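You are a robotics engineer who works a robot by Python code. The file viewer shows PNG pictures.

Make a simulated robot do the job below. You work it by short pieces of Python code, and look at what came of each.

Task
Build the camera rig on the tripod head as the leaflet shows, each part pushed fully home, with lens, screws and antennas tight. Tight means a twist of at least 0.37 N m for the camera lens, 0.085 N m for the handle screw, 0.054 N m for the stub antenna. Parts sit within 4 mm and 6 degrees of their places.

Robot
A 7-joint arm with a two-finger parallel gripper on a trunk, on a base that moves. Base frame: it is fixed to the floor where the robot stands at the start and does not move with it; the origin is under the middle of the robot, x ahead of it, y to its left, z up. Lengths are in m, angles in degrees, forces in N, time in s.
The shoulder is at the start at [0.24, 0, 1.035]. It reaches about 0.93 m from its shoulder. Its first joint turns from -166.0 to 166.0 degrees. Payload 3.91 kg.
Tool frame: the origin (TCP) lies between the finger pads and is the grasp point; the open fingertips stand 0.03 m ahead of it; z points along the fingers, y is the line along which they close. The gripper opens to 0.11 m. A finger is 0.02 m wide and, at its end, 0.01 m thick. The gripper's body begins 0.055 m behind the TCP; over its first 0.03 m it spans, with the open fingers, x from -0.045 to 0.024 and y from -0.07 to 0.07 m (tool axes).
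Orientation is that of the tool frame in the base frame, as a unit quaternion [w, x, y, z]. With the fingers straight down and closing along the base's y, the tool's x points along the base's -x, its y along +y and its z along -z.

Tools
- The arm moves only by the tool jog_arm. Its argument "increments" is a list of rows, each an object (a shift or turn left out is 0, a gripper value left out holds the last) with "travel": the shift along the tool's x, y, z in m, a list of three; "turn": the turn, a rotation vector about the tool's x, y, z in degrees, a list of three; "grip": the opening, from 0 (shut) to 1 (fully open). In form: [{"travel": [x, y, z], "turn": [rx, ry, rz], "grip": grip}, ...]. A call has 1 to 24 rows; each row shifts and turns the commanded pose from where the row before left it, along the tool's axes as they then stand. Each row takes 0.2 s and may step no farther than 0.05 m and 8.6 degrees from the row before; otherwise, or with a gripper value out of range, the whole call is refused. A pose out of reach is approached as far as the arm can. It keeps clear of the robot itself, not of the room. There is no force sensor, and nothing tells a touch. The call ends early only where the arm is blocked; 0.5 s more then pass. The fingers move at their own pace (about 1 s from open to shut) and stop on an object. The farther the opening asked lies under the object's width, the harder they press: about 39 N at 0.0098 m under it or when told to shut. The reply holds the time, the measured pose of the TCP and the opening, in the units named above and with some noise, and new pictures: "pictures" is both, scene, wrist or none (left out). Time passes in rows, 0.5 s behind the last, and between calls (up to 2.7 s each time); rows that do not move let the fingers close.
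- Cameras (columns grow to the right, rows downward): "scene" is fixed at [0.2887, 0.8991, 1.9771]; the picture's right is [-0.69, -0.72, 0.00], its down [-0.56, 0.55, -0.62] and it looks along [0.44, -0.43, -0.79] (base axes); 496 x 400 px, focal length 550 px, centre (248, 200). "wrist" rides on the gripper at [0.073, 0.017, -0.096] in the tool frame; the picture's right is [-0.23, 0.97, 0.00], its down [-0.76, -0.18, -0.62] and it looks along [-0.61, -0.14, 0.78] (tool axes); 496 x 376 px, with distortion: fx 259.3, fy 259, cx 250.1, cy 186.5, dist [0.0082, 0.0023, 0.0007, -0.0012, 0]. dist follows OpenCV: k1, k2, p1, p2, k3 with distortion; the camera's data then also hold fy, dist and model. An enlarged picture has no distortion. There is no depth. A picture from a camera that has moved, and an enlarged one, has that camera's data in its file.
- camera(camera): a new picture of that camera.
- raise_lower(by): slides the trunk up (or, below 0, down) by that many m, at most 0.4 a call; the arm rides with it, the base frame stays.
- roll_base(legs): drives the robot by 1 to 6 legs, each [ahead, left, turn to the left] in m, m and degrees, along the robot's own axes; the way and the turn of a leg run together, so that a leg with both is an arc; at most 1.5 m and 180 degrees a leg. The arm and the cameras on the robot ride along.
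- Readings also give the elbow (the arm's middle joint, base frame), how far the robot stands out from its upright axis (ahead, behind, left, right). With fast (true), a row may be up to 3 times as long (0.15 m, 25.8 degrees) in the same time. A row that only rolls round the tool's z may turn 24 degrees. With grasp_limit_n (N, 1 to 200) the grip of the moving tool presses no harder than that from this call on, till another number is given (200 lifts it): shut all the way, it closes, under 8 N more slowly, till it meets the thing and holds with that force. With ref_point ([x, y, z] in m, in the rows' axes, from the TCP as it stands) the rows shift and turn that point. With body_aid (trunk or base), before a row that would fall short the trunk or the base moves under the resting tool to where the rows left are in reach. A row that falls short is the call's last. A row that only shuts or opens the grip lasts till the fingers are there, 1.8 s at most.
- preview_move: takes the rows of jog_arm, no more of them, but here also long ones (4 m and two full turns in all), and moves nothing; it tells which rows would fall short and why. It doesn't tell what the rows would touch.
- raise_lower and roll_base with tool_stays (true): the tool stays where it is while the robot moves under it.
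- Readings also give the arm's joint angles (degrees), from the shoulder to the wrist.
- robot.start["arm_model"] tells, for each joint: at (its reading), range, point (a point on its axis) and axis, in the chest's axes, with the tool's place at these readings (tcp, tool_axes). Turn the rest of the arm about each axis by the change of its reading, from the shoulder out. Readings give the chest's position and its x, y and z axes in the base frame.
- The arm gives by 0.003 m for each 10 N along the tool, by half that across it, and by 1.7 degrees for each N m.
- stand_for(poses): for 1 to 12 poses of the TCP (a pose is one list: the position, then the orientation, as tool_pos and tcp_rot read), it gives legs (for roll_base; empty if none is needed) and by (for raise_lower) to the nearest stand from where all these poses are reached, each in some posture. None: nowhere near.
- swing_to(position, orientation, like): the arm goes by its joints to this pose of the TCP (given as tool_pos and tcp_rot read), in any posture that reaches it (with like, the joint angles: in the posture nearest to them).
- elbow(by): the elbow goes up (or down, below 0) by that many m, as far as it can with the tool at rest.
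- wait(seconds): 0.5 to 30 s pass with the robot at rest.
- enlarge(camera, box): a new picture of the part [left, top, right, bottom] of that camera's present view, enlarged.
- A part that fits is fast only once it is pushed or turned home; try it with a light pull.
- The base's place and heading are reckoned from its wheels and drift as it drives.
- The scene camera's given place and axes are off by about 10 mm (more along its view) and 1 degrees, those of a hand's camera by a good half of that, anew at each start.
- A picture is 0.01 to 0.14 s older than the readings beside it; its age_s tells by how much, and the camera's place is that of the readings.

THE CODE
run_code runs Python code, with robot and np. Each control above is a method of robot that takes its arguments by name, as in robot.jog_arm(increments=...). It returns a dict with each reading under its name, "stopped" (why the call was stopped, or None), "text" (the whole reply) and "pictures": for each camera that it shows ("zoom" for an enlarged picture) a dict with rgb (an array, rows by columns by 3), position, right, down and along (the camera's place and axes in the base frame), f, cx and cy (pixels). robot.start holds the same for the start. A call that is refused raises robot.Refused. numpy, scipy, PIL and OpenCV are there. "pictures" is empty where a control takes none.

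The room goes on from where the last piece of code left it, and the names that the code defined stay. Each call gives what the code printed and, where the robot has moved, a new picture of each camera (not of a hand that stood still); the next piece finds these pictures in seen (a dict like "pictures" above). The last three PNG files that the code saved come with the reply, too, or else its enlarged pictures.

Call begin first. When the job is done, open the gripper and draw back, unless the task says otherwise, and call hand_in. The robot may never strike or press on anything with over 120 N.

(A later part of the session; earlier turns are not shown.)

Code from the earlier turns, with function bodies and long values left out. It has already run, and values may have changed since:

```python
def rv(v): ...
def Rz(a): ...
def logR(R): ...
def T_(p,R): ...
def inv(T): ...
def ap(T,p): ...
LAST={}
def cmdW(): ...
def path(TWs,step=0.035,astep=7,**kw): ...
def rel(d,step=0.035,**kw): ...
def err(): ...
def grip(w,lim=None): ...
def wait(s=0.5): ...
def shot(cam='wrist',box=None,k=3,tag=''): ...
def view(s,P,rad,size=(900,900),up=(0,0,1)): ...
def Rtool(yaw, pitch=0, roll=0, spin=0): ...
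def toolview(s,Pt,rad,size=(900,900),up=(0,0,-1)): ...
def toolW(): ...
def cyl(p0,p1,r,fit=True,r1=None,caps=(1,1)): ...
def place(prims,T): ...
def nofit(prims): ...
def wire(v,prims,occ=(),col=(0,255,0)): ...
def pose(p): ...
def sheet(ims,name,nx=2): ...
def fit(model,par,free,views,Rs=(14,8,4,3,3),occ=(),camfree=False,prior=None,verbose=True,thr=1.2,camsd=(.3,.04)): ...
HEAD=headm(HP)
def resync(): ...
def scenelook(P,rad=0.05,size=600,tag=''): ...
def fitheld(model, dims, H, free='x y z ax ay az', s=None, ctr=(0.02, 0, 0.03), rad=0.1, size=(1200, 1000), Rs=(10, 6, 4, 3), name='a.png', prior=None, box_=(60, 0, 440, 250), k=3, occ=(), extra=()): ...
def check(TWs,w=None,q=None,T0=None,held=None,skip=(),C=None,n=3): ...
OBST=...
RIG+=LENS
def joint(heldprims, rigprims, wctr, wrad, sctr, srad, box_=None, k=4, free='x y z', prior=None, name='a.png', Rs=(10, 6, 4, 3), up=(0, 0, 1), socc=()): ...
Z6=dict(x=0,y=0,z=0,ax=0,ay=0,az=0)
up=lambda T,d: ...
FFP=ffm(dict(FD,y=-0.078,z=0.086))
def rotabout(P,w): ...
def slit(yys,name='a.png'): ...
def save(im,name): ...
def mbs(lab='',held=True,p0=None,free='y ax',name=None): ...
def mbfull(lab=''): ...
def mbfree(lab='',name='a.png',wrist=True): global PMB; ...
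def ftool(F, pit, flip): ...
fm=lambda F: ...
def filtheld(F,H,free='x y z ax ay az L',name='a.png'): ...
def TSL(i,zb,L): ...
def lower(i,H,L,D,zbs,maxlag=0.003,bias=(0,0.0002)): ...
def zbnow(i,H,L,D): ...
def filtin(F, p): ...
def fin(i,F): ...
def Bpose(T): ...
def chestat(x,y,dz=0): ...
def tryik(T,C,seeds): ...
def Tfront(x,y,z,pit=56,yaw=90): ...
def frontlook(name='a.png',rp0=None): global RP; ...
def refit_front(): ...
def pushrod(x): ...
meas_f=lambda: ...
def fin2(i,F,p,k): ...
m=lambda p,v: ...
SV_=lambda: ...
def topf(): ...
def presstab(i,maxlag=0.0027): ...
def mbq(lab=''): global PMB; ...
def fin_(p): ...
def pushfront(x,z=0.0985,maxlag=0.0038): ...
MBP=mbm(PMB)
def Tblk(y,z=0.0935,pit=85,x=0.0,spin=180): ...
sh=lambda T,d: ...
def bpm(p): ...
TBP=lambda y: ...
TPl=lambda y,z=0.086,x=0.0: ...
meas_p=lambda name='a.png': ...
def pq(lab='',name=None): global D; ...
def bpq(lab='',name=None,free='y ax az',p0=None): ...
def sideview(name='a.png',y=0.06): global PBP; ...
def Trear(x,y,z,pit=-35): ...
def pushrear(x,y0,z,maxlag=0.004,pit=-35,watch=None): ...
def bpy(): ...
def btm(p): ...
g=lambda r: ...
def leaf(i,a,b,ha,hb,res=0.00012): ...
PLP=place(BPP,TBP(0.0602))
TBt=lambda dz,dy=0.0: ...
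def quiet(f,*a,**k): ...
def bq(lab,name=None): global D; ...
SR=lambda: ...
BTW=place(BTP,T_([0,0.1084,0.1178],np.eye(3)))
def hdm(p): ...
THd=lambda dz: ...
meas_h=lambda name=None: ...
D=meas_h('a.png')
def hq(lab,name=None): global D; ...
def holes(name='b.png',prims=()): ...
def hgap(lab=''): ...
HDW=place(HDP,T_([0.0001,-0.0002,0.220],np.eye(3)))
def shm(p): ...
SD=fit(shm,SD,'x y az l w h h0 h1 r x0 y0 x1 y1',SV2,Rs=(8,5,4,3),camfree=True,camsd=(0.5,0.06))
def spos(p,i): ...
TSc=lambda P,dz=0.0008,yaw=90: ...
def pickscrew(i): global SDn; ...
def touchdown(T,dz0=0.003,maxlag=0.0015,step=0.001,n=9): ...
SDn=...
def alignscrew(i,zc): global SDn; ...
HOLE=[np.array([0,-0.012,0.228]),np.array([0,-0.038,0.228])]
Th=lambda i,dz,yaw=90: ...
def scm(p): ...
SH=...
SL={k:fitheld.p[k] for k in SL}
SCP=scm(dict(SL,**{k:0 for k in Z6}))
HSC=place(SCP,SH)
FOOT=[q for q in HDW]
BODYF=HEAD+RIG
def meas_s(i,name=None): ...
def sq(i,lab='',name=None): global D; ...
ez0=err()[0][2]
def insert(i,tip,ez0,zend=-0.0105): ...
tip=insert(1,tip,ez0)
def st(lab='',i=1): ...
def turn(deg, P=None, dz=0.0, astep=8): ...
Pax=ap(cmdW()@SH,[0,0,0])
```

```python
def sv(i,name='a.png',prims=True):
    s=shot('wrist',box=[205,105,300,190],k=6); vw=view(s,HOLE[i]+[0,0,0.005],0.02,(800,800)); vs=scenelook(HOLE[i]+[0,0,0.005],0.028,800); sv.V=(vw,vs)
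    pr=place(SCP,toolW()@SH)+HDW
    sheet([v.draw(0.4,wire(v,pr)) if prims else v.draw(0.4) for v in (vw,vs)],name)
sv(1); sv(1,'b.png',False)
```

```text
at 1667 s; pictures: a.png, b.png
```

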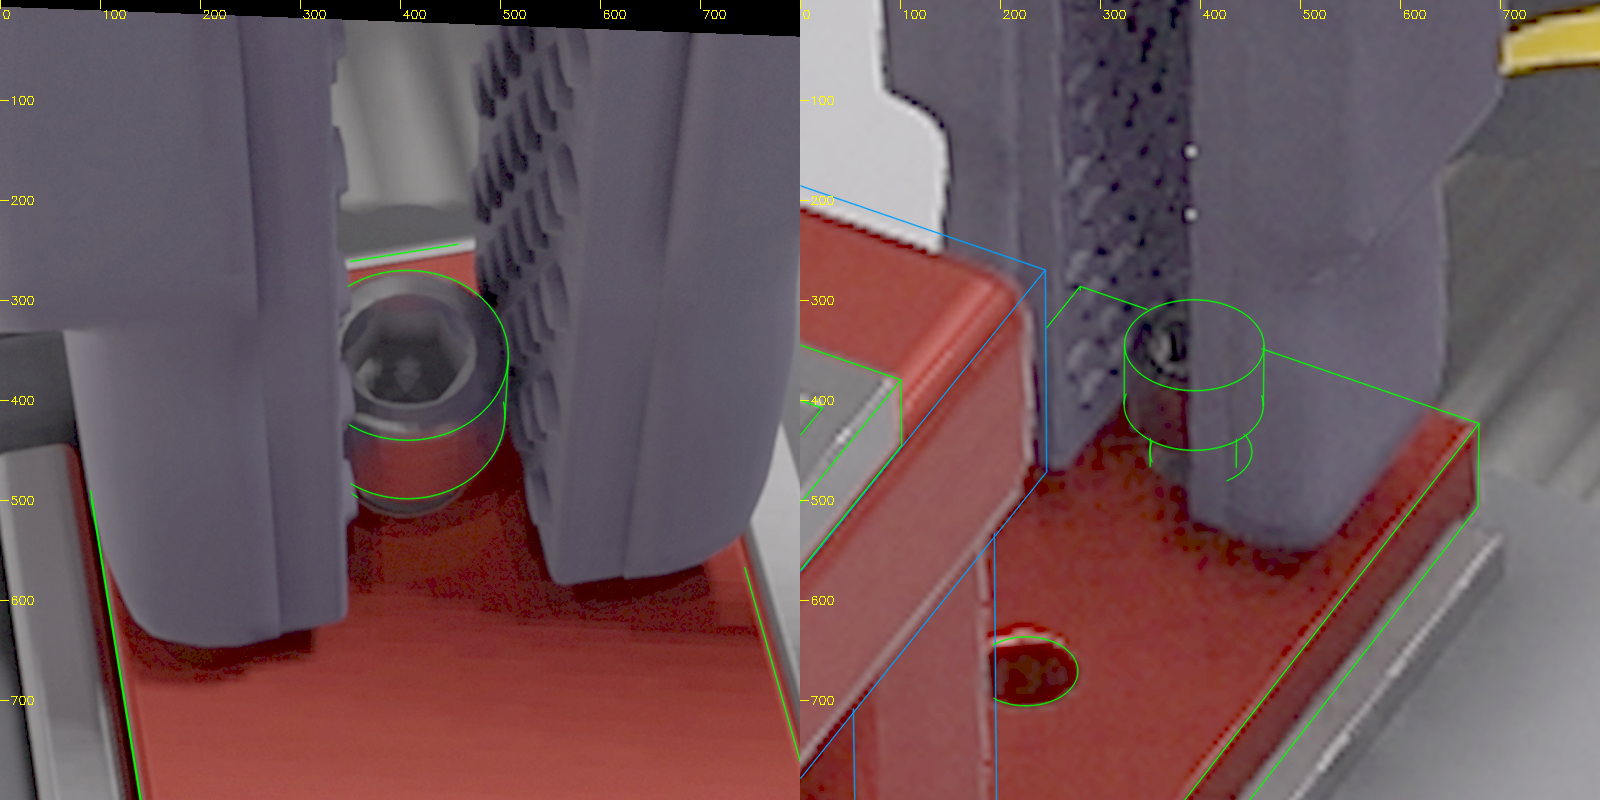

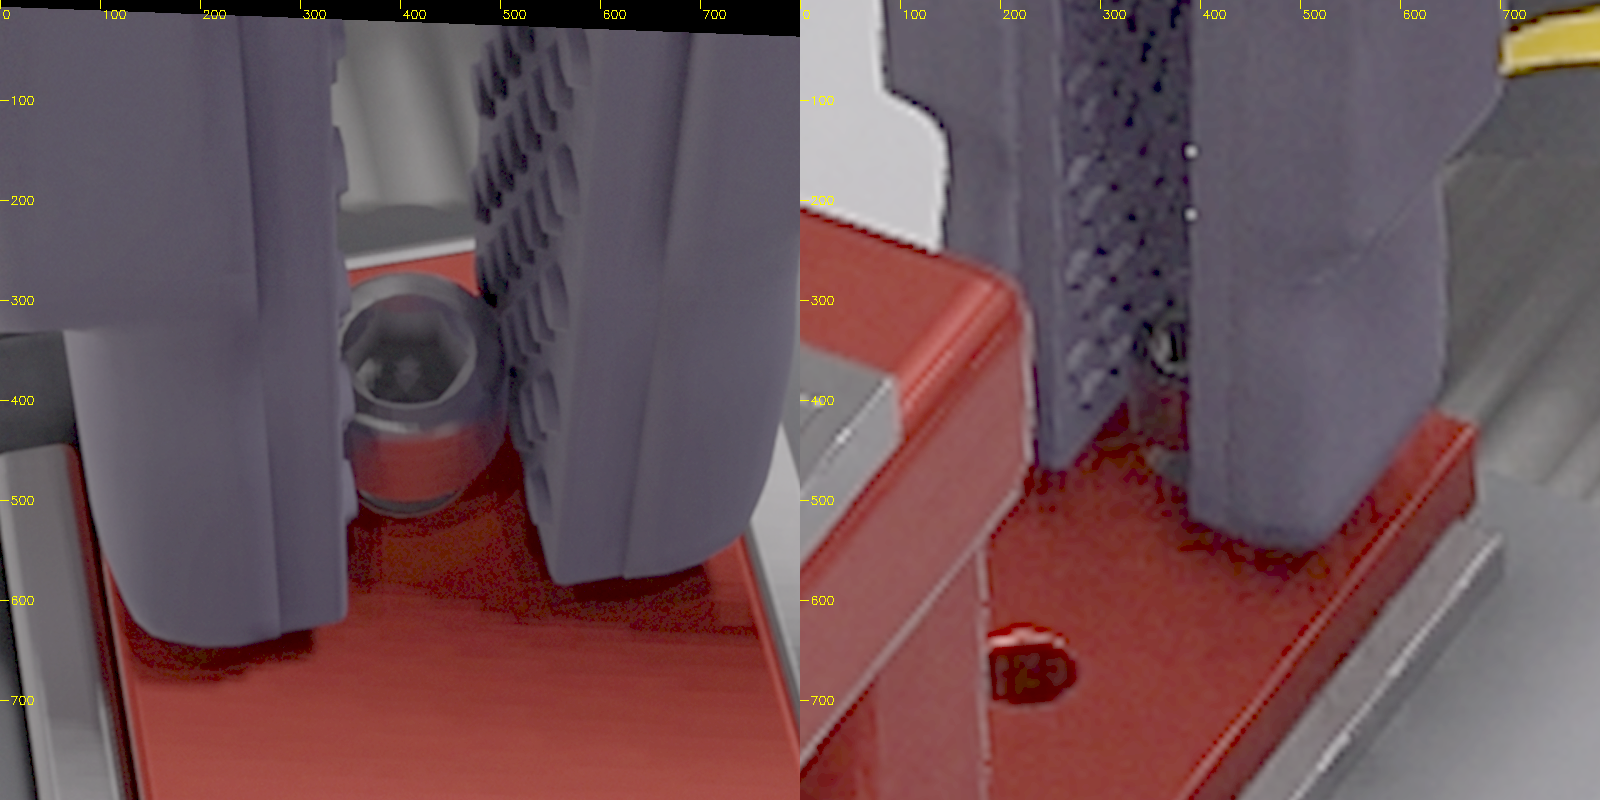

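```python
rel([0,0.0008,0.002],0.002); wait(0.5); st('a')
rel([0,0,0.0015],0.002); wait(0.5); st('b')
rel([0,0,0.0012],0.002); wait(0.5); st('c')
rel([0,0,0.0008],0.002); wait(0.5); st('d')
```

```text
a tips [-0.33  2.    5.47] yaw -90.2 err [0.3 0.6 1.3] [ 0.38  0.02 -0.1 ] w 0.0087 J [45, 108, -91, 109, 107, -83, 153]
b tips [-0.65  1.71  5.31] yaw -90.1 err [-0.1  0.5 -0.3] [ 0.17 -0.04 -0.08] w 0.0087 J [45, 108, -91, 109, 107, -83, 153]
c tips [-0.65  1.96  5.38] yaw -90.1 err [-0.1  0.8 -1.5] [ 0.07  0.02 -0.06] w 0.0087 J [45, 108, -91, 109, 107, -83, 153]
d tips [-0.61  1.87  5.51] yaw -90.1 err [-0.1  0.6 -2.1] [ 0.14 -0.07 -0.05] w 0.0087 J [45, 108, -91, 109, 107, -83, 153]
at 1671 s; pictures: scene, wrist
```

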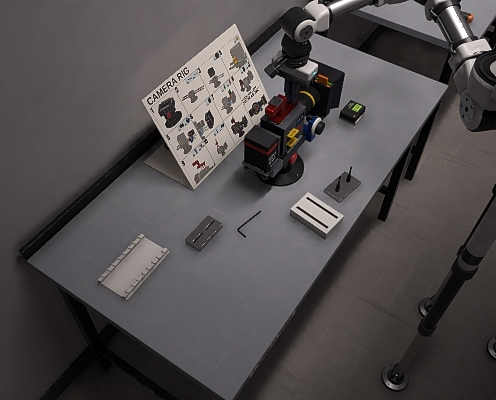

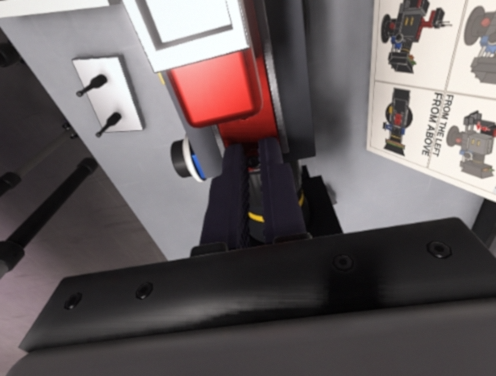

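```python
def yawof(T): return np.degrees(np.arctan2(-T[1,0],-T[0,0]))
def j7(): return LAST['joint angles'][6]
PAX={1:np.array([-0.0003,0.0005]),0:np.array([-0.0003,0.0005])}
def settips(i,z,tol=0.0006,n=3):
    for k in range(n):
        M=toolW(); e=np.r_[PAX[i],z]-(ap(M,[0,0,0.03])-HOLE[i]); ax_=np.degrees(np.cross(M[:3,2],[0,0,-1.]))
        if np.abs(e).max()<tol and np.linalg.norm(ax_)<0.35: break
        C=cmdW(); Rn=rv(0.7*ax_*(np.linalg.norm(ax_)>0.25))@C[:3,:3]; path([T_(ap(C,[0,0,0.03])+0.7*e-Rn@np.array([0,0,0.03]),Rn)],0.003); wait(0.5)
def headview(i,size=480):
    s=shot('wrist',box=[220,125,285,185],k=6); v,T=toolview(s,(0,0,0.027),0.011,(size,size)); return v.draw(0.4)
def stroke(i,z,pitch=0.001,back=None,amount=None,ims=None):
    grip(0.016); b=(j7()+160) if back is None else back; turn(-b); wait(0.5); settips(i,z)
    grip(0.0,200); wait(0.5); st('  closed',i)
    if ims is not None: ims.append(headview(i))
    a=(162-j7()) if amount is None else amount; turn(a,None,-pitch*a/360); wait(0.5); st('  turned %d'%a,i)
    if ims is not None: ims.append(headview(i))
    return (ap(toolW(),[0,0,0.03])-HOLE[i])[2]
rel([0,0,-0.0022],0.002)
print(check([T_(cmdW()[:3,3],Rz(a)@cmdW()[:3,:3]) for a in (80,160,240,315)],0.016))
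ims=[]; z=stroke(1,0.0053,ims=ims); z=stroke(1,z,ims=ims); sheet(ims,'a.png')
```

```text
-> [-0.001 -0.037  0.263] [45, 102, -86, 109, 102, -90, 74] margin 16 | fingers-handle 6; fingers-body 9; body-handle 27
  -> [-0.001 -0.037  0.263] [44, 97, -83, 109, 99, -95, -5] margin 20 | fingers-handle 6; fingers-body 9; body-handle 27
  -> [-0.001 -0.037  0.263] [44, 93, -80, 109, 96, -98, -84] margin 17 | fingers-handle 6; fingers-body 9; body-handle 27
  -> [-0.001 -0.037  0.263] [43, 91, -79, 109, 95, -101, -159] margin 13 | fingers-handle 6; fingers-body 9; body-handle 27
0.005588849585758033
  closed tips [0.11 1.22 5.5 ] yaw -137.4 err [0.9 1.1 2. ] [ 0.01  0.03 -0.08] w 0.0084 J [43, 90, -79, 109, 94, -101, -157]
  turned 318 tips [0.09 0.33 4.12] yaw -96.0 err [0.8 0.1 1.6] [ 0.02 -0.13  0.  ] w 0.0083 J [45, 108, -91, 109, 106, -83, 159]
  closed tips [-0.58  0.23  4.75] yaw -137.1 err [0.3 0.  2.2] [0.06 0.18 0.31] w 0.0086 J [43, 91, -78, 109, 95, -101, -157]
  turned 319 tips [-0.56 -0.53  3.65] yaw -96.1 err [ 0.  -0.7  2. ] [-0.02 -0.34  0.32] w 0.0083 J [45, 108, -91, 110, 106, -83, 159]
at 1717 s; pictures: scene, wrist, a.png
```

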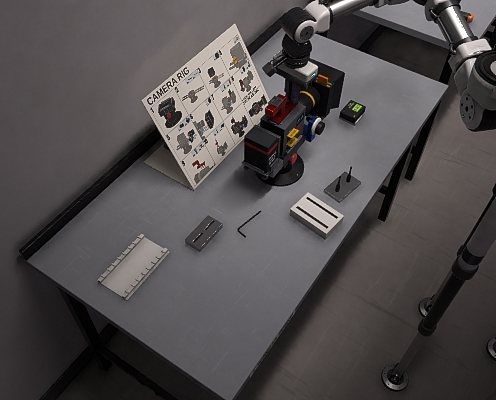

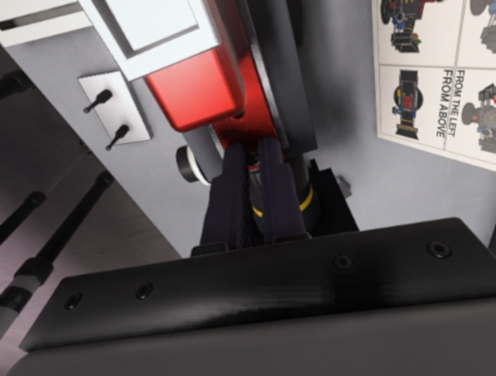

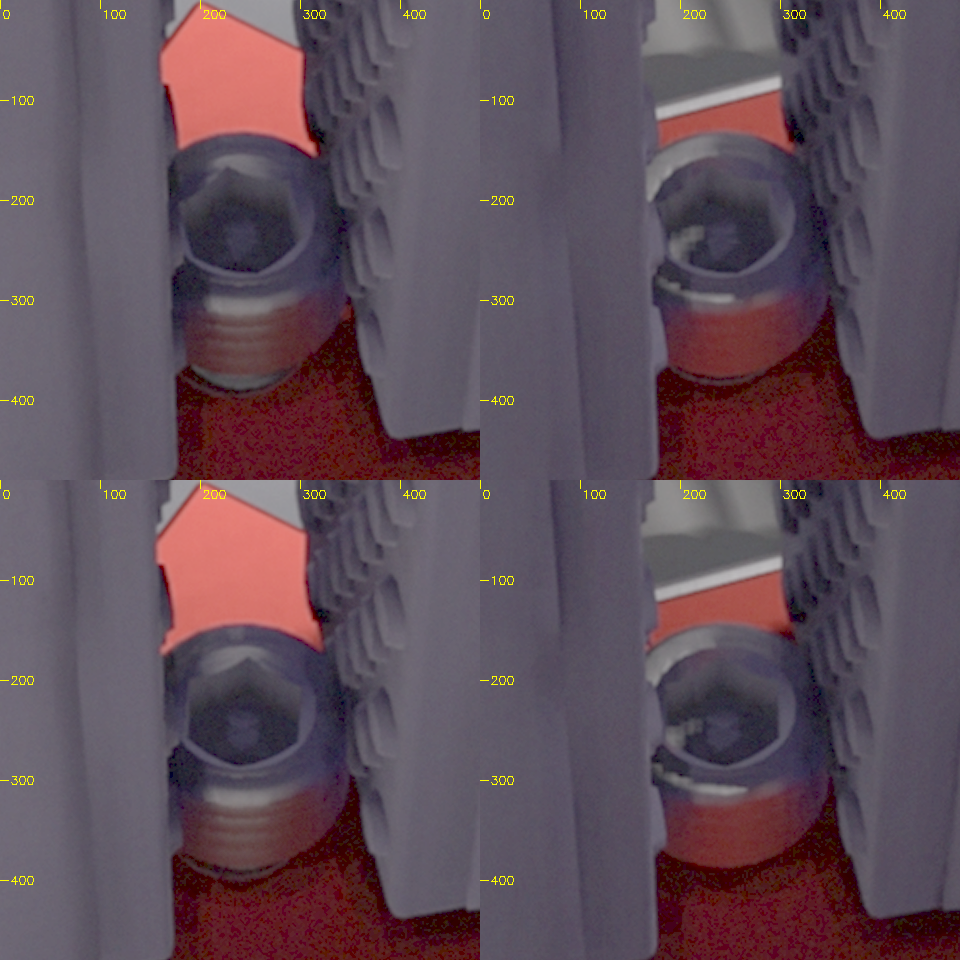

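```python
ims=[]; z=stroke(1,0.0034,ims=ims); z=stroke(1,max(z-0.0002,0.0026),ims=ims); sheet(ims,'a.png')
```

```text
closed tips [0.09 0.74 3.52] yaw -137.2 err [ 0.7 -0.6  3.2] [0.22 0.03 0.37] w 0.0088 J [43, 89, -79, 109, 93, -101, -157]
  turned 318 tips [0.2  1.37 2.09] yaw -96.0 err [0.8 0.1 2.6] [0.01 0.03 0.43] w 0.0087 J [45, 104, -89, 109, 104, -86, 160]
  closed tips [0.16 0.92 2.61] yaw -136.5 err [ 0.9 -0.6  3.8] [-0.05 -0.06  0.22] w 0.0085 J [43, 88, -80, 110, 91, -100, -158]
  turned 319 tips [-0.82  1.02  1.69] yaw -96.4 err [-0.2 -0.4  3.8] [-0.32 -0.1  -0.15] w 0.0087 J [45, 105, -92, 110, 103, -83, 160]
at 1762 s; pictures: scene, wrist, a.png
```

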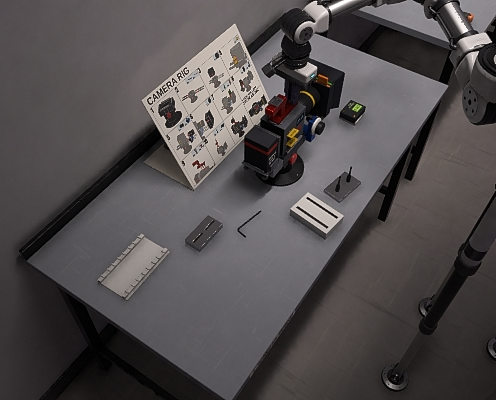

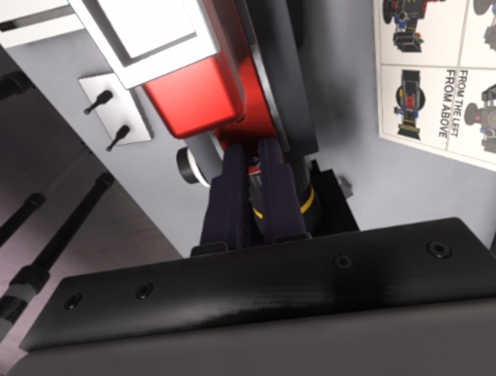

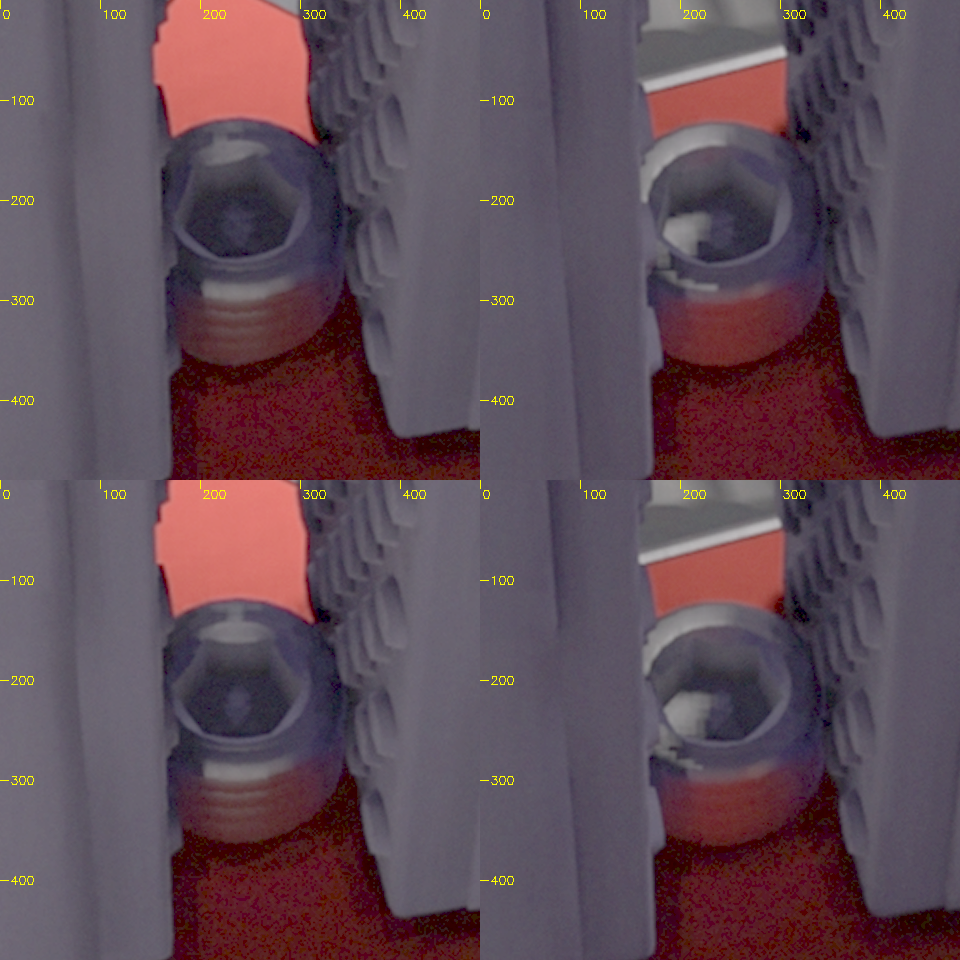

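```python
grip(0.018); wait(0.5); st('open')
for k in range(3): rel([0,0,0.0012],0.002); wait(0.5); st('up')
turn(-140); rel([0,0,0.008],0.004); wait(0.5); st('look')
s=shot('wrist',box=[205,105,300,190],k=6); vw=view(s,HOLE[1]+[0,0,0.003],0.016,(800,800)); vs=scenelook(HOLE[1]+[0,0,0.003],0.02,800)
def seated(i,gap=0.0): return place(SCP[:1],T_(HOLE[i]+[0,0,gap-0.0002],np.eye(3)))
sheet([v.draw(0.4,wire(v,seated(1)+HDW)) for v in (vw,vs)],'a.png'); sheet([v.draw(0.4) for v in (vw,vs)],'b.png')
```

```text
open tips [-0.46  1.64  1.87] yaw -95.9 err [0.4 0.  4. ] [0.13 0.26 0.32] w 0.0178 J [45, 105, -92, 110, 104, -84, 160]
up tips [-1.26  1.4   3.72] yaw -95.9 err [-0.4 -0.2  4.6] [0.12 0.26 0.33] w 0.0178 J [45, 105, -92, 110, 104, -84, 160]
up tips [-0.43  0.94  4.74] yaw -96.0 err [ 0.4 -0.7  4.4] [0.17 0.23 0.3 ] w 0.0178 J [45, 105, -92, 110, 104, -84, 160]
up tips [-0.08  0.29  6.38] yaw -95.9 err [ 0.7 -1.3  4.9] [0.13 0.22 0.37] w 0.0178 J [45, 105, -91, 110, 104, -84, 159]
look tips [ 0.01  2.36 14.  ] yaw 43.8 err [0.9 0.7 4.5] [0.04 0.07 0.04] w 0.0178 J [44, 97, -85, 109, 99, -93, 21]
at 1772 s; pictures: scene, wrist, a.png, b.png
```

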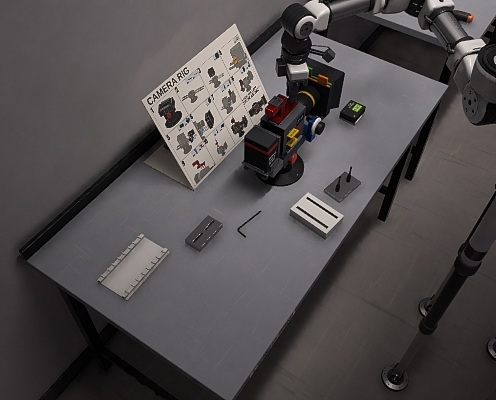

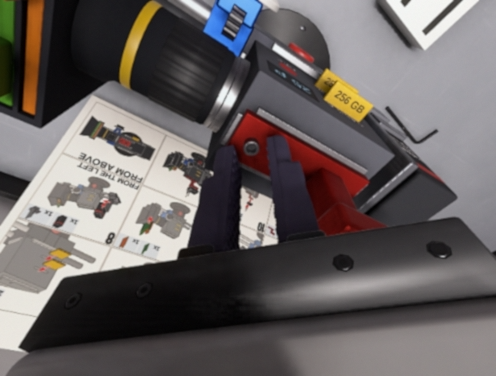

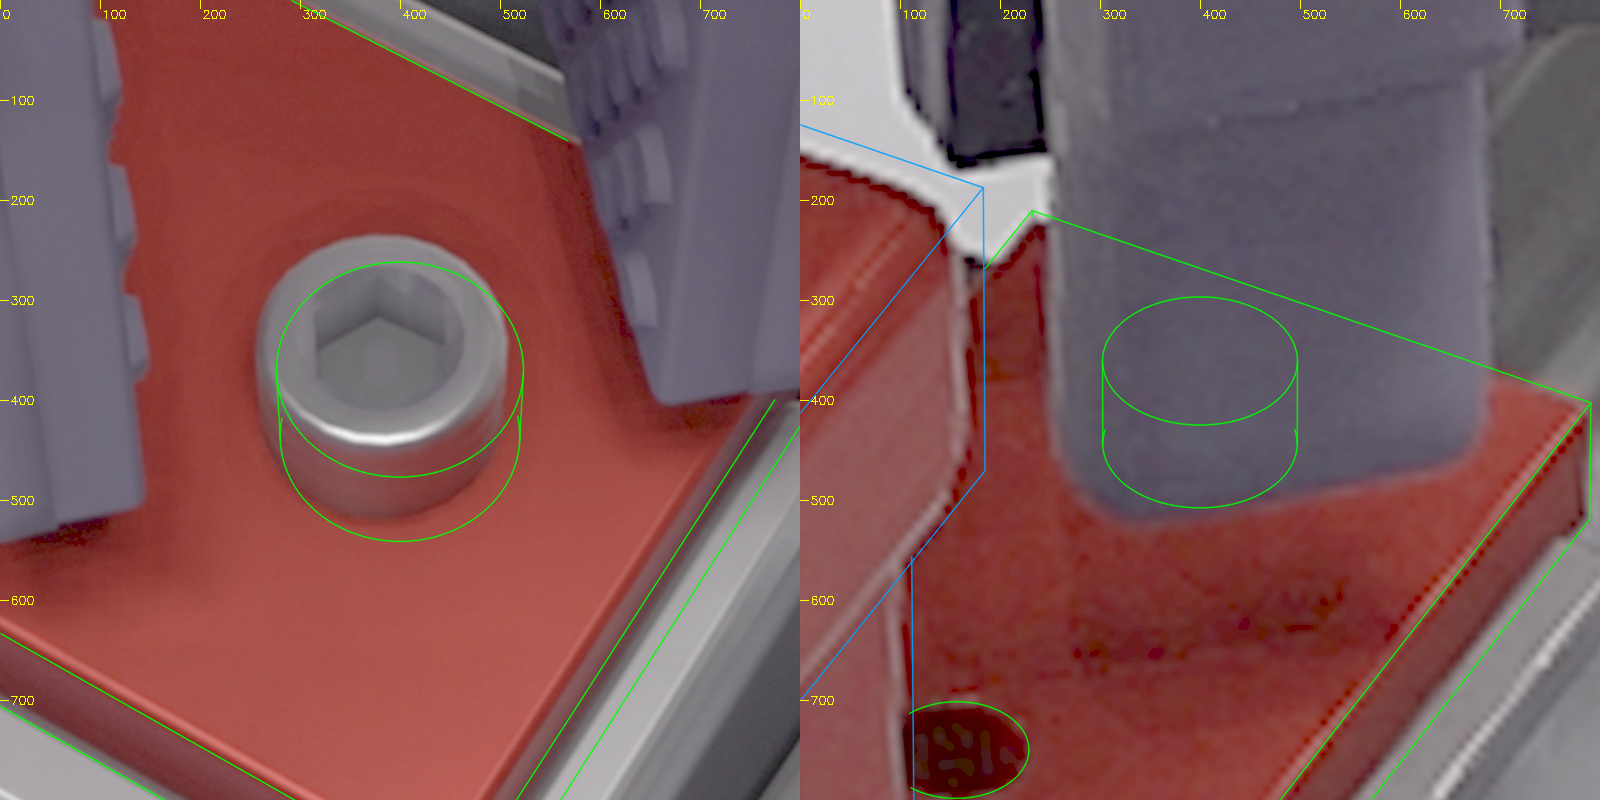

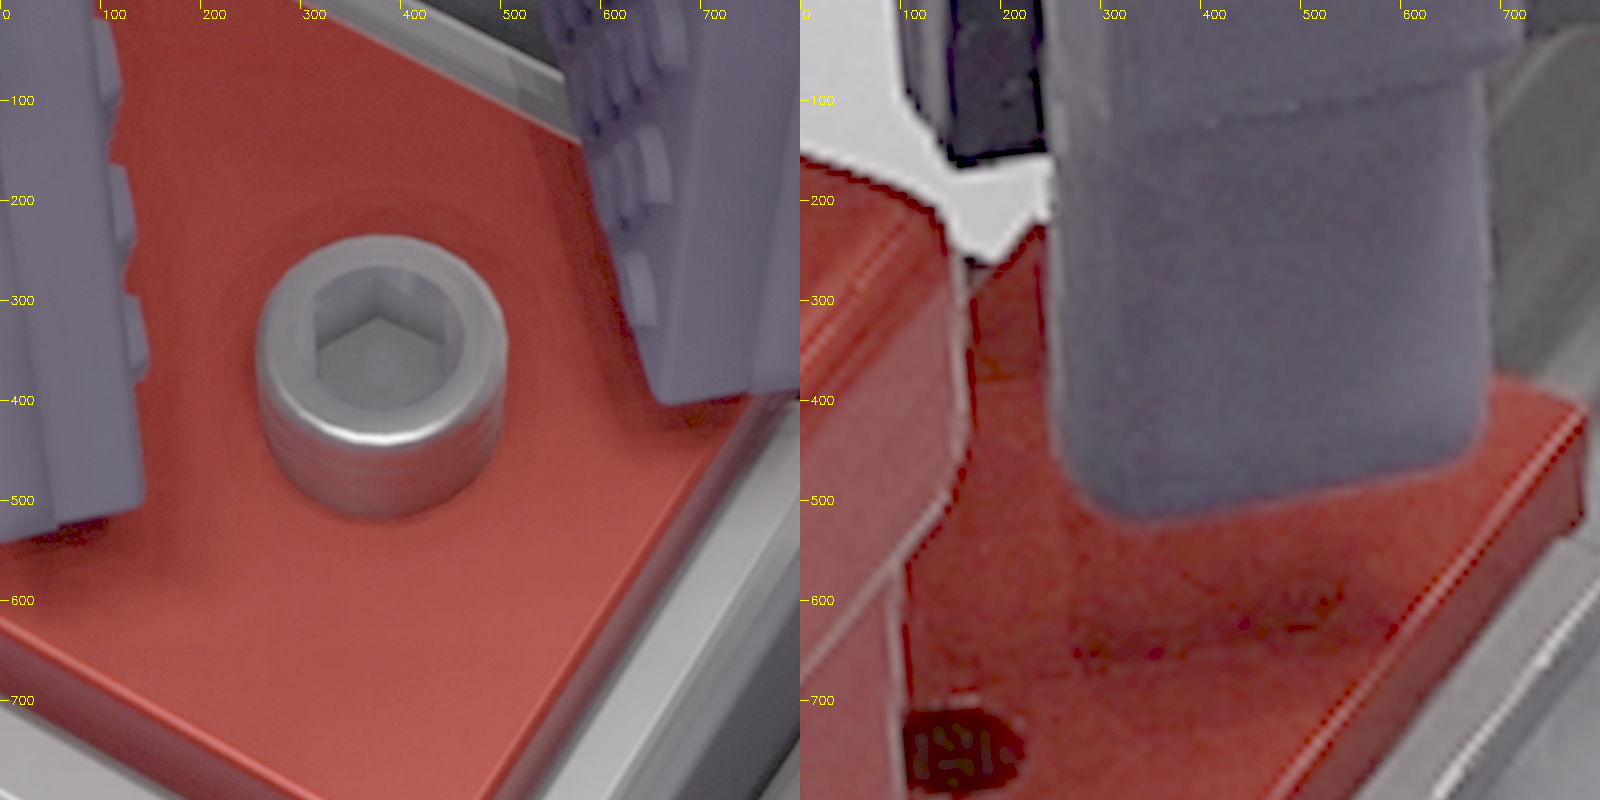

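```python
resync(); T=T_(HOLE[1]+np.r_[PAX[1],0.030+0.0003],Rtool(44,0)); zf,lag=touchdown(T,0.003); zf=zf-0.030-0.228; print('foot at tips z',zf*1e3)
rel([0,0,lag+0.0012],0.002); wait(0.5); st('up')
ims=[]; z=stroke(1,zf+0.0017,pitch=0.0006,ims=ims); resync(); z=stroke(1,zf+0.0013,pitch=0.0,ims=ims); sheet(ims,'a.png')
```

```text
z 260.58 lag 0.5 [  0.  -37.7]
   z 260.58 lag 1.5 [  0.  -37.7]
   z 259.98 lag 1.9 [ -0.1 -38.4]
   z 258.97 lag 1.9 [  0.8 -38.5]
   z 258.82 lag 2.7 [  0.7 -38.4]
foot at tips z 0.8949691769790658
up tips [0.54 1.54 4.07] yaw 43.8 err [-0.1  0.7  0.8] [ 0.01  0.22 -0.22] w 0.0178 J [44, 94, -84, 109, 96, -94, 22]
  closed tips [-0.21  1.1   3.41] yaw -134.3 err [-0.9  0.4  0.1] [0.03 0.   0.09] w 0.0077 J [43, 86, -79, 110, 90, -102, -160]
  turned 321 tips [0.13 0.35 3.45] yaw -96.3 err [-0.5 -0.4  0.7] [ 0.18  0.17 -0.11] w 0.0076 J [45, 100, -88, 110, 100, -89, 161]
  closed tips [0.06 0.9  1.79] yaw -135.3 err [ 0.1 -0.4  0.3] [-0.22 -0.03 -0.2 ] w 0.0087 J [43, 86, -79, 110, 90, -102, -159]
  turned 320 tips [-0.57  1.12  1.81] yaw -96.1 err [-0.4 -0.3  0.3] [ 0.12  0.29 -0.23] w 0.008 J [41, 78, -72, 109, 85, -111, 161]
at 1824 s; pictures: scene, wrist, a.png
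```

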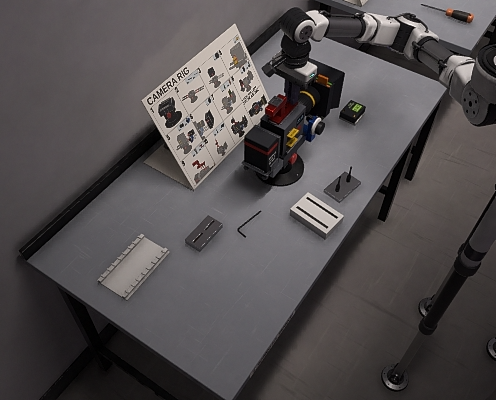

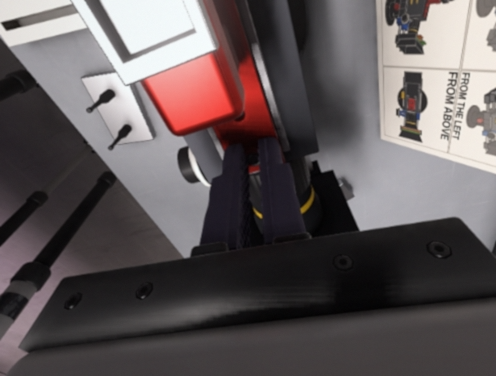

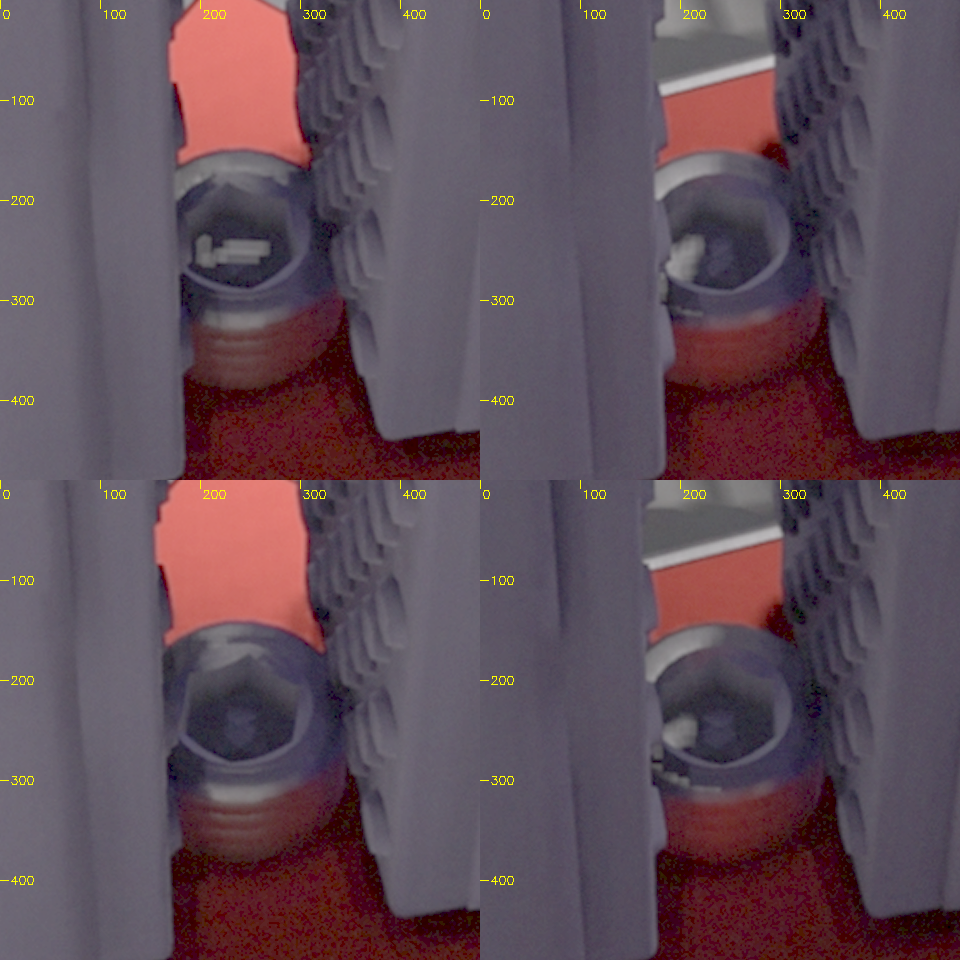

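```python
def visyaw(i):
    s=shot('wrist',box=[60,0,440,240],k=3); v=view(s,HOLE[i]+[0,0,0.0],0.10,(1100,900)); Cc=T_(HOLE[i],np.eye(3))
    p=fit(lambda p: place(HEAD+RIG+HDW+nofit(FFP+MBP+PLP+BTW),Cc@pose(p)@inv(Cc)),{k:0 for k in Z6},'x y z az',[v],Rs=(10,6,4,3),prior=dict(x=2,y=2,z=1),verbose=False)
    return yawof(s['WB']@s['tool'])-p['az']
def lagyaw(i): return ((visyaw(i)-yawof(cmdW())+180)%360-180), ((yawof(toolW())-yawof(cmdW())+180)%360-180)
grip(0.016); turn(-215); wait(0.5); settips(1,zf+0.001); st('set')
res=[]; ims=[]
for k in range(4):
    turn(6); wait(0.5); a=lagyaw(1)
    grip(0.0,200); wait(0.5); 
    if k==0: ims.append(headview(1))
    turn(15); wait(0.5); b=lagyaw(1)
    if k==0: ims.append(headview(1))
    turn(15); wait(0.5); c=lagyaw(1)
    if k==0: ims.append(headview(1))
    w_=LAST['gripper_width']; grip(0.016); wait(0.5); d=lagyaw(1)
    print('open',np.round(a,2),'slip',np.round(b,2),np.round(c,2),'released',np.round(d,2),'w',w_); res.append([a,b,c,d])
r=np.array(res); print(r.mean(0).round(3)); sheet(ims,'a.png'); st('end')
```

```text
set tips [0.22 0.69 1.7 ] yaw 119.0 err [ 0.1 -0.7  0.2] [-0.1   0.   -0.21] w 0.0161 J [44, 89, -81, 110, 92, -99, -53]
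open [-0.35 -0.25] slip [-0.26 -0.28] [-0.13 -0.27] released [-0.2  -0.29] w 0.0084
open [-0.2  -0.34] slip [ 0.08 -0.01] [-0.01  0.01] released [-0.06 -0.06] w 0.0086
open [-0.01 -0.1 ] slip [-0.16 -0.14] [-0.15 -0.15] released [-0.09 -0.23] w 0.0083
open [ 0.02 -0.07] slip [-0.15 -0.24] [-0.23 -0.29] released [-0.19 -0.31] w 0.0086
[[-0.133 -0.19 ]
 [-0.125 -0.167]
 [-0.128 -0.176]
 [-0.135 -0.222]]
end tips [0.33 2.24 1.6 ] yaw -25.1 err [0.4 1.  0.1] [-0.21  0.15 -0.31] w 0.0159 J [43, 85, -78, 109, 89, -103, 91]
at 1856 s; pictures: scene, wrist, a.png
```

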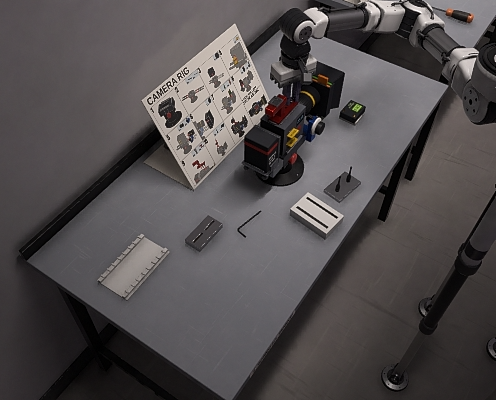

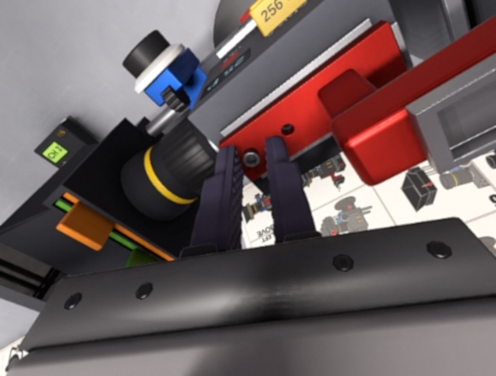

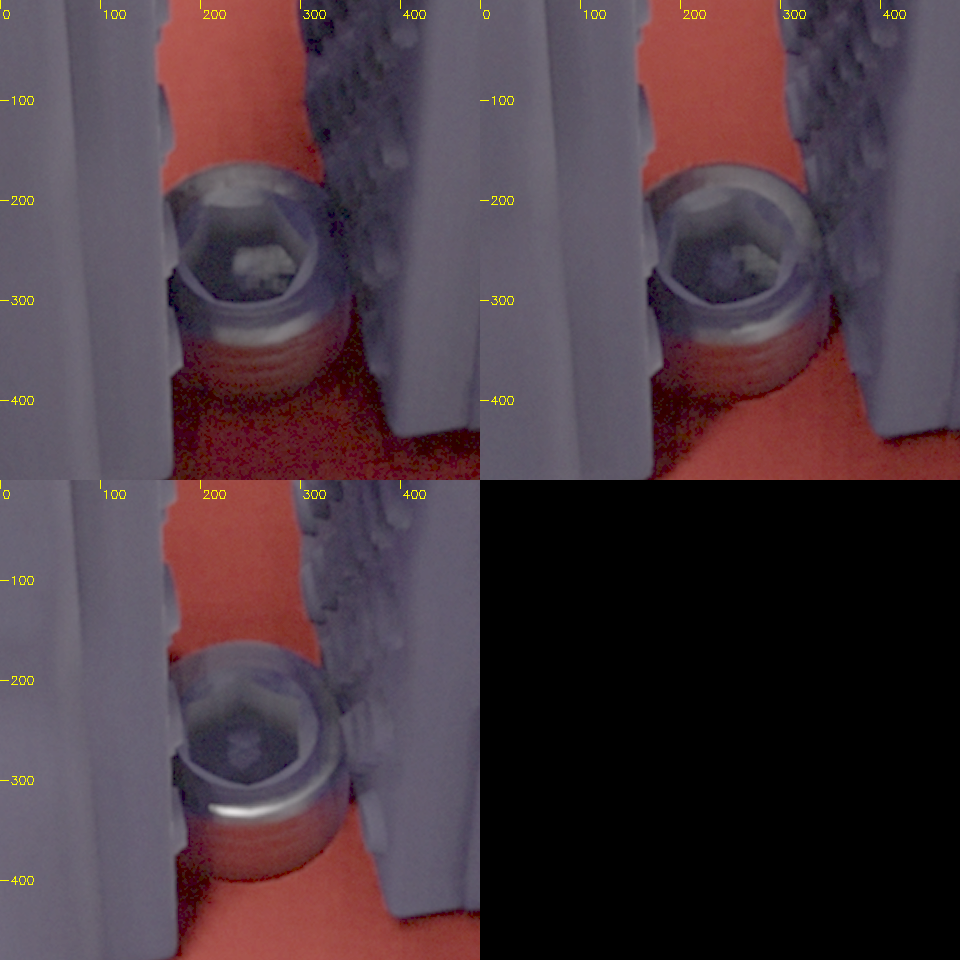

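```python
turn(-115); resync(); settips(1,zf+0.0026); grip(0.0,200); wait(0.5); st('closed'); z0=toolW()[2,3]; e0=err()[0][2]
for k in range(8):
    rel([0,0,-0.0015],0.002); wait(0.5); lag=err()[0][2]-e0; print('moved %.2f lag %.1f -> %.0f N'%((toolW()[2,3]-z0)*1e3,lag,lag/0.3),LAST['gripper_width'])
    if z0-toolW()[2,3]>0.0015: break
rel([0,0,lag/1e3],0.003); wait(0.5); st('back')
```

```text
closed tips [-0.19  0.04  3.78] yaw 89.8 err [ 0.  -0.8  0.7] [-0.03  0.04 -0.26] w 0.0082 J [44, 88, -79, 110, 92, -101, -24]
moved -0.38 lag 1.1 -> 4 N 0.0082
moved -0.32 lag 2.7 -> 9 N 0.0082
moved -0.26 lag 4.2 -> 14 N 0.0082
moved 0.04 lag 6.0 -> 20 N 0.0082
moved 0.03 lag 7.5 -> 25 N 0.0082
moved -0.30 lag 8.7 -> 29 N 0.0082
moved -0.83 lag 9.7 -> 32 N 0.0086
moved -1.38 lag 10.6 -> 35 N 0.0085
back tips [0.15 0.25 2.33] yaw 89.8 err [ 0.3 -0.5  0.6] [-0.08 -0.07 -0.33] w 0.0085 J [44, 87, -80, 110, 91, -100, -24]
at 1871 s; pictures: scene, wrist
```

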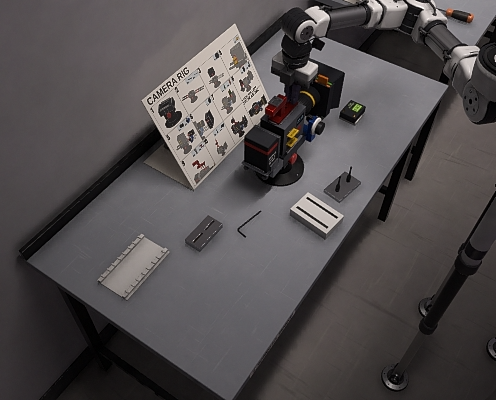

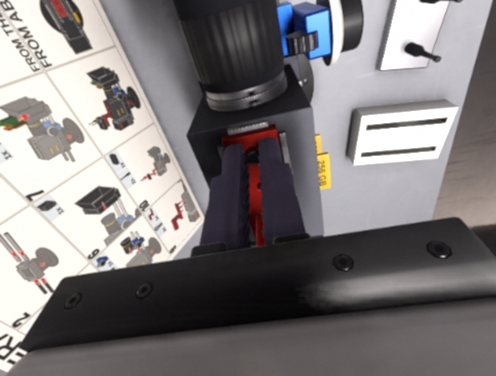

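```python
turn(30); wait(0.5); grip(0.02); rel([0,0,0.02],0.01); resync()
SC1=place(SCP[:1],T_(HOLE[1]-[0,0,0.0002],np.eye(3))); OBST['screw1']=SC1
way=[Th(1,0.065),T_([0.02,-0.15,0.345],Rtool(90,0)),T_([0.07,-0.30,0.33],Rtool(90,0))]
SWH=[1]; OBST['screws']=shm(SD); c=check(way+[up(TSc(spos(SD,1)),0.06),TSc(spos(SD,1))],0.022); path(way)
Tg=pickscrew(1); print(Tg[:3,3])
```

```text
-> [ 0.    -0.038  0.323] [42, 90, -73, 107, 96, -106, -24] margin 9 | fingers-screw1 25; fingers-handle 26; fingers-body 34
  -> [ 0.02  -0.15   0.345] [53, 91, -70, 103, 95, -110, -39] margin 5 | fingers-handle 56; fingers-screw1 63; arm-handle 143
  -> [ 0.07 -0.3   0.33] [60, 90, -72, 86, 89, -108, -64] margin 5 | fingers-matte 65; arm-matte 185; arm-handle 217
  -> [ 0.073 -0.288  0.109] [62, 74, -87, 88, 73, -92, -65] margin 8 | body-matte 18; arm-matte 23; fingers-matte 53
  -> [ 0.073 -0.288  0.049] [61, 69, -91, 84, 70, -87, -66] margin 24 | fingers-screws 1; arm-matte 12; body-matte 18
  -> [ 0.073 -0.288  0.109] [61, 84, -96, 88, 84, -84, -63] margin 17 | body-matte 18; arm-matte 23; fingers-matte 53
  -> [ 0.073 -0.288  0.069] [61, 81, -99, 86, 81, -81, -63] margin 33 | fingers-screws 16; body-matte 18; arm-matte 20
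settled 2 [-1.22  0.35 -0.77] [-0.05 -0.04  0.39]
fit n [137] med px 1.03 x=55.19(0.05) y=-295.52(0.13) z=-0.17(0.25)
[ 0.0733 -0.2875  0.0493]
at 1884 s; pictures: scene, wrist, a.png
```

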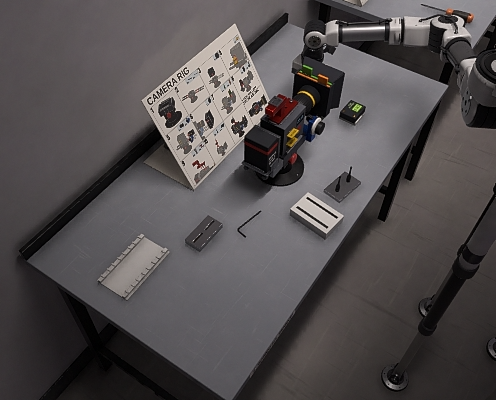

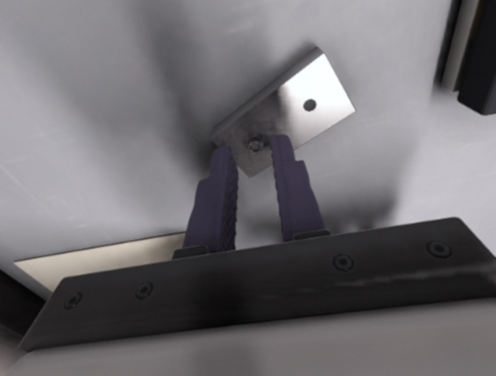

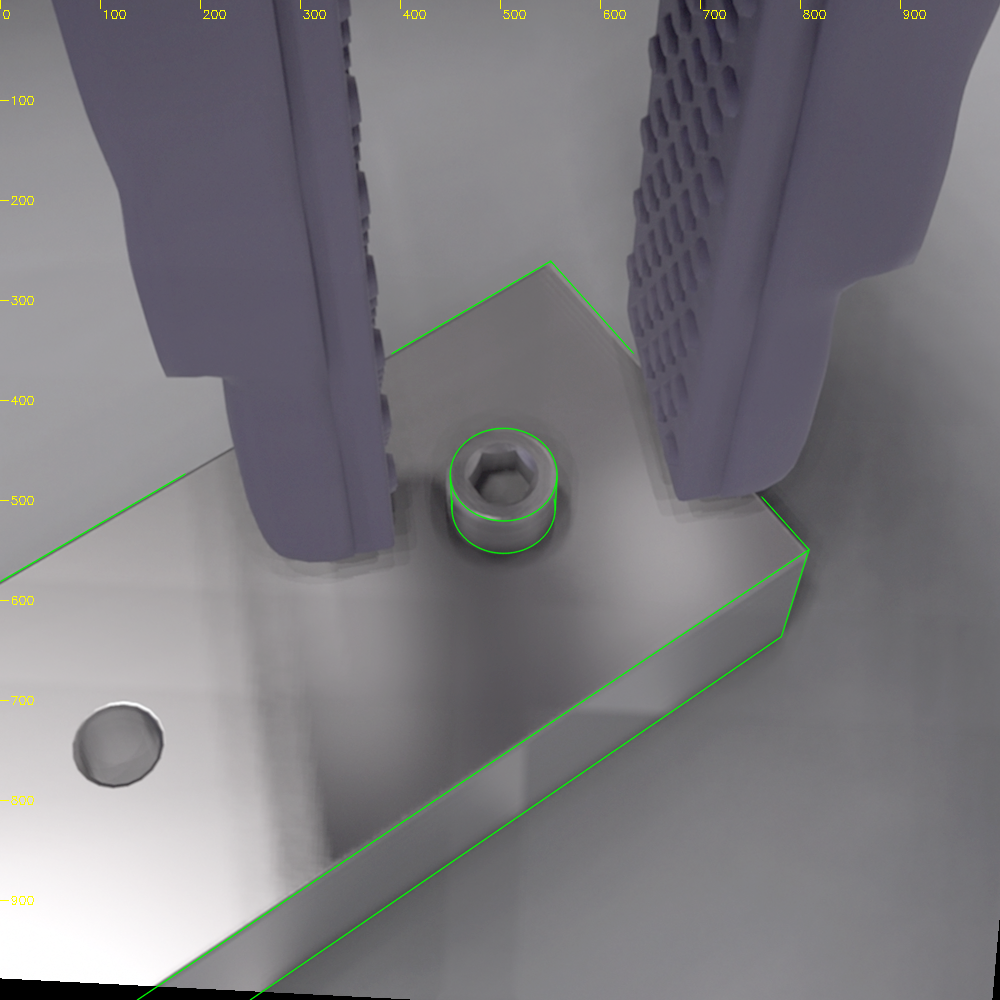

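```python
import inspect
print(Tg.round(4), SDn, SL, SH.round(4))
zc,lag=touchdown(Tg); rel([0,0,lag+0.0004]); wait(0.5)
q0=alignscrew(1,zc)
grip(0.013); grip(0.0,200); wait(0.5); print('w',LAST['gripper_width'], err())
```

```text
[[-0.     -1.      0.      0.0733]
 [-1.      0.      0.     -0.2875]
 [ 0.      0.     -1.      0.0493]
 [ 0.      0.      0.      1.    ]] {'x': np.float64(0.05519344443097739), 'y': np.float64(-0.2955208176251095), 'z': np.float64(-0.00016619342656198254), 'ax': 0, 'ay': 0, 'az': np.float64(24.663566552432037), 'l': np.float64(0.0794201087827527), 'w': np.float64(0.039349927530703266), 'h': np.float64(0.018586121486589908), 'h0': np.float64(0.018639959668809426), 'h1': np.float64(0.024755102374371084), 'r': np.float64(0.0047098768247324785), 'x0': np.float64(-0.01805950837381619), 'y0': np.float64(-0.008560508629989382), 'x1': np.float64(0.018092197249240022), 'y1': np.float64(0.008067851929874716)} {'L': np.float64(0.011753484652870582), 'r': np.float64(0.004867423589331122), 'rs': np.float64(0.003015519918817454)} [[ 1.      0.      0.     -0.0009]
 [ 0.     -1.      0.      0.0001]
 [ 0.      0.     -1.      0.0302]
 [ 0.      0.      0.      1.    ]]
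   z 50.27 lag -0.2 [  74.3 -287.6]
   z 49.31 lag -0.1 [  74.  -287.7]
   z 47.87 lag -0.6 [  73.9 -287.6]
   z 47.76 lag 0.3 [  73.9 -287.8]
   z 47.74 lag 1.3 [  74.  -287.9]
   z 47.77 lag 2.3 [  73.9 -287.8]
screw in tool [ 0.52  0.13 29.91]
w 0.0085 (array([ 0.3695,  0.065 , -0.9484]), array([-0.03  ,  0.016 , -0.0501]))
at 1897 s; pictures: scene, wrist, a.png
```

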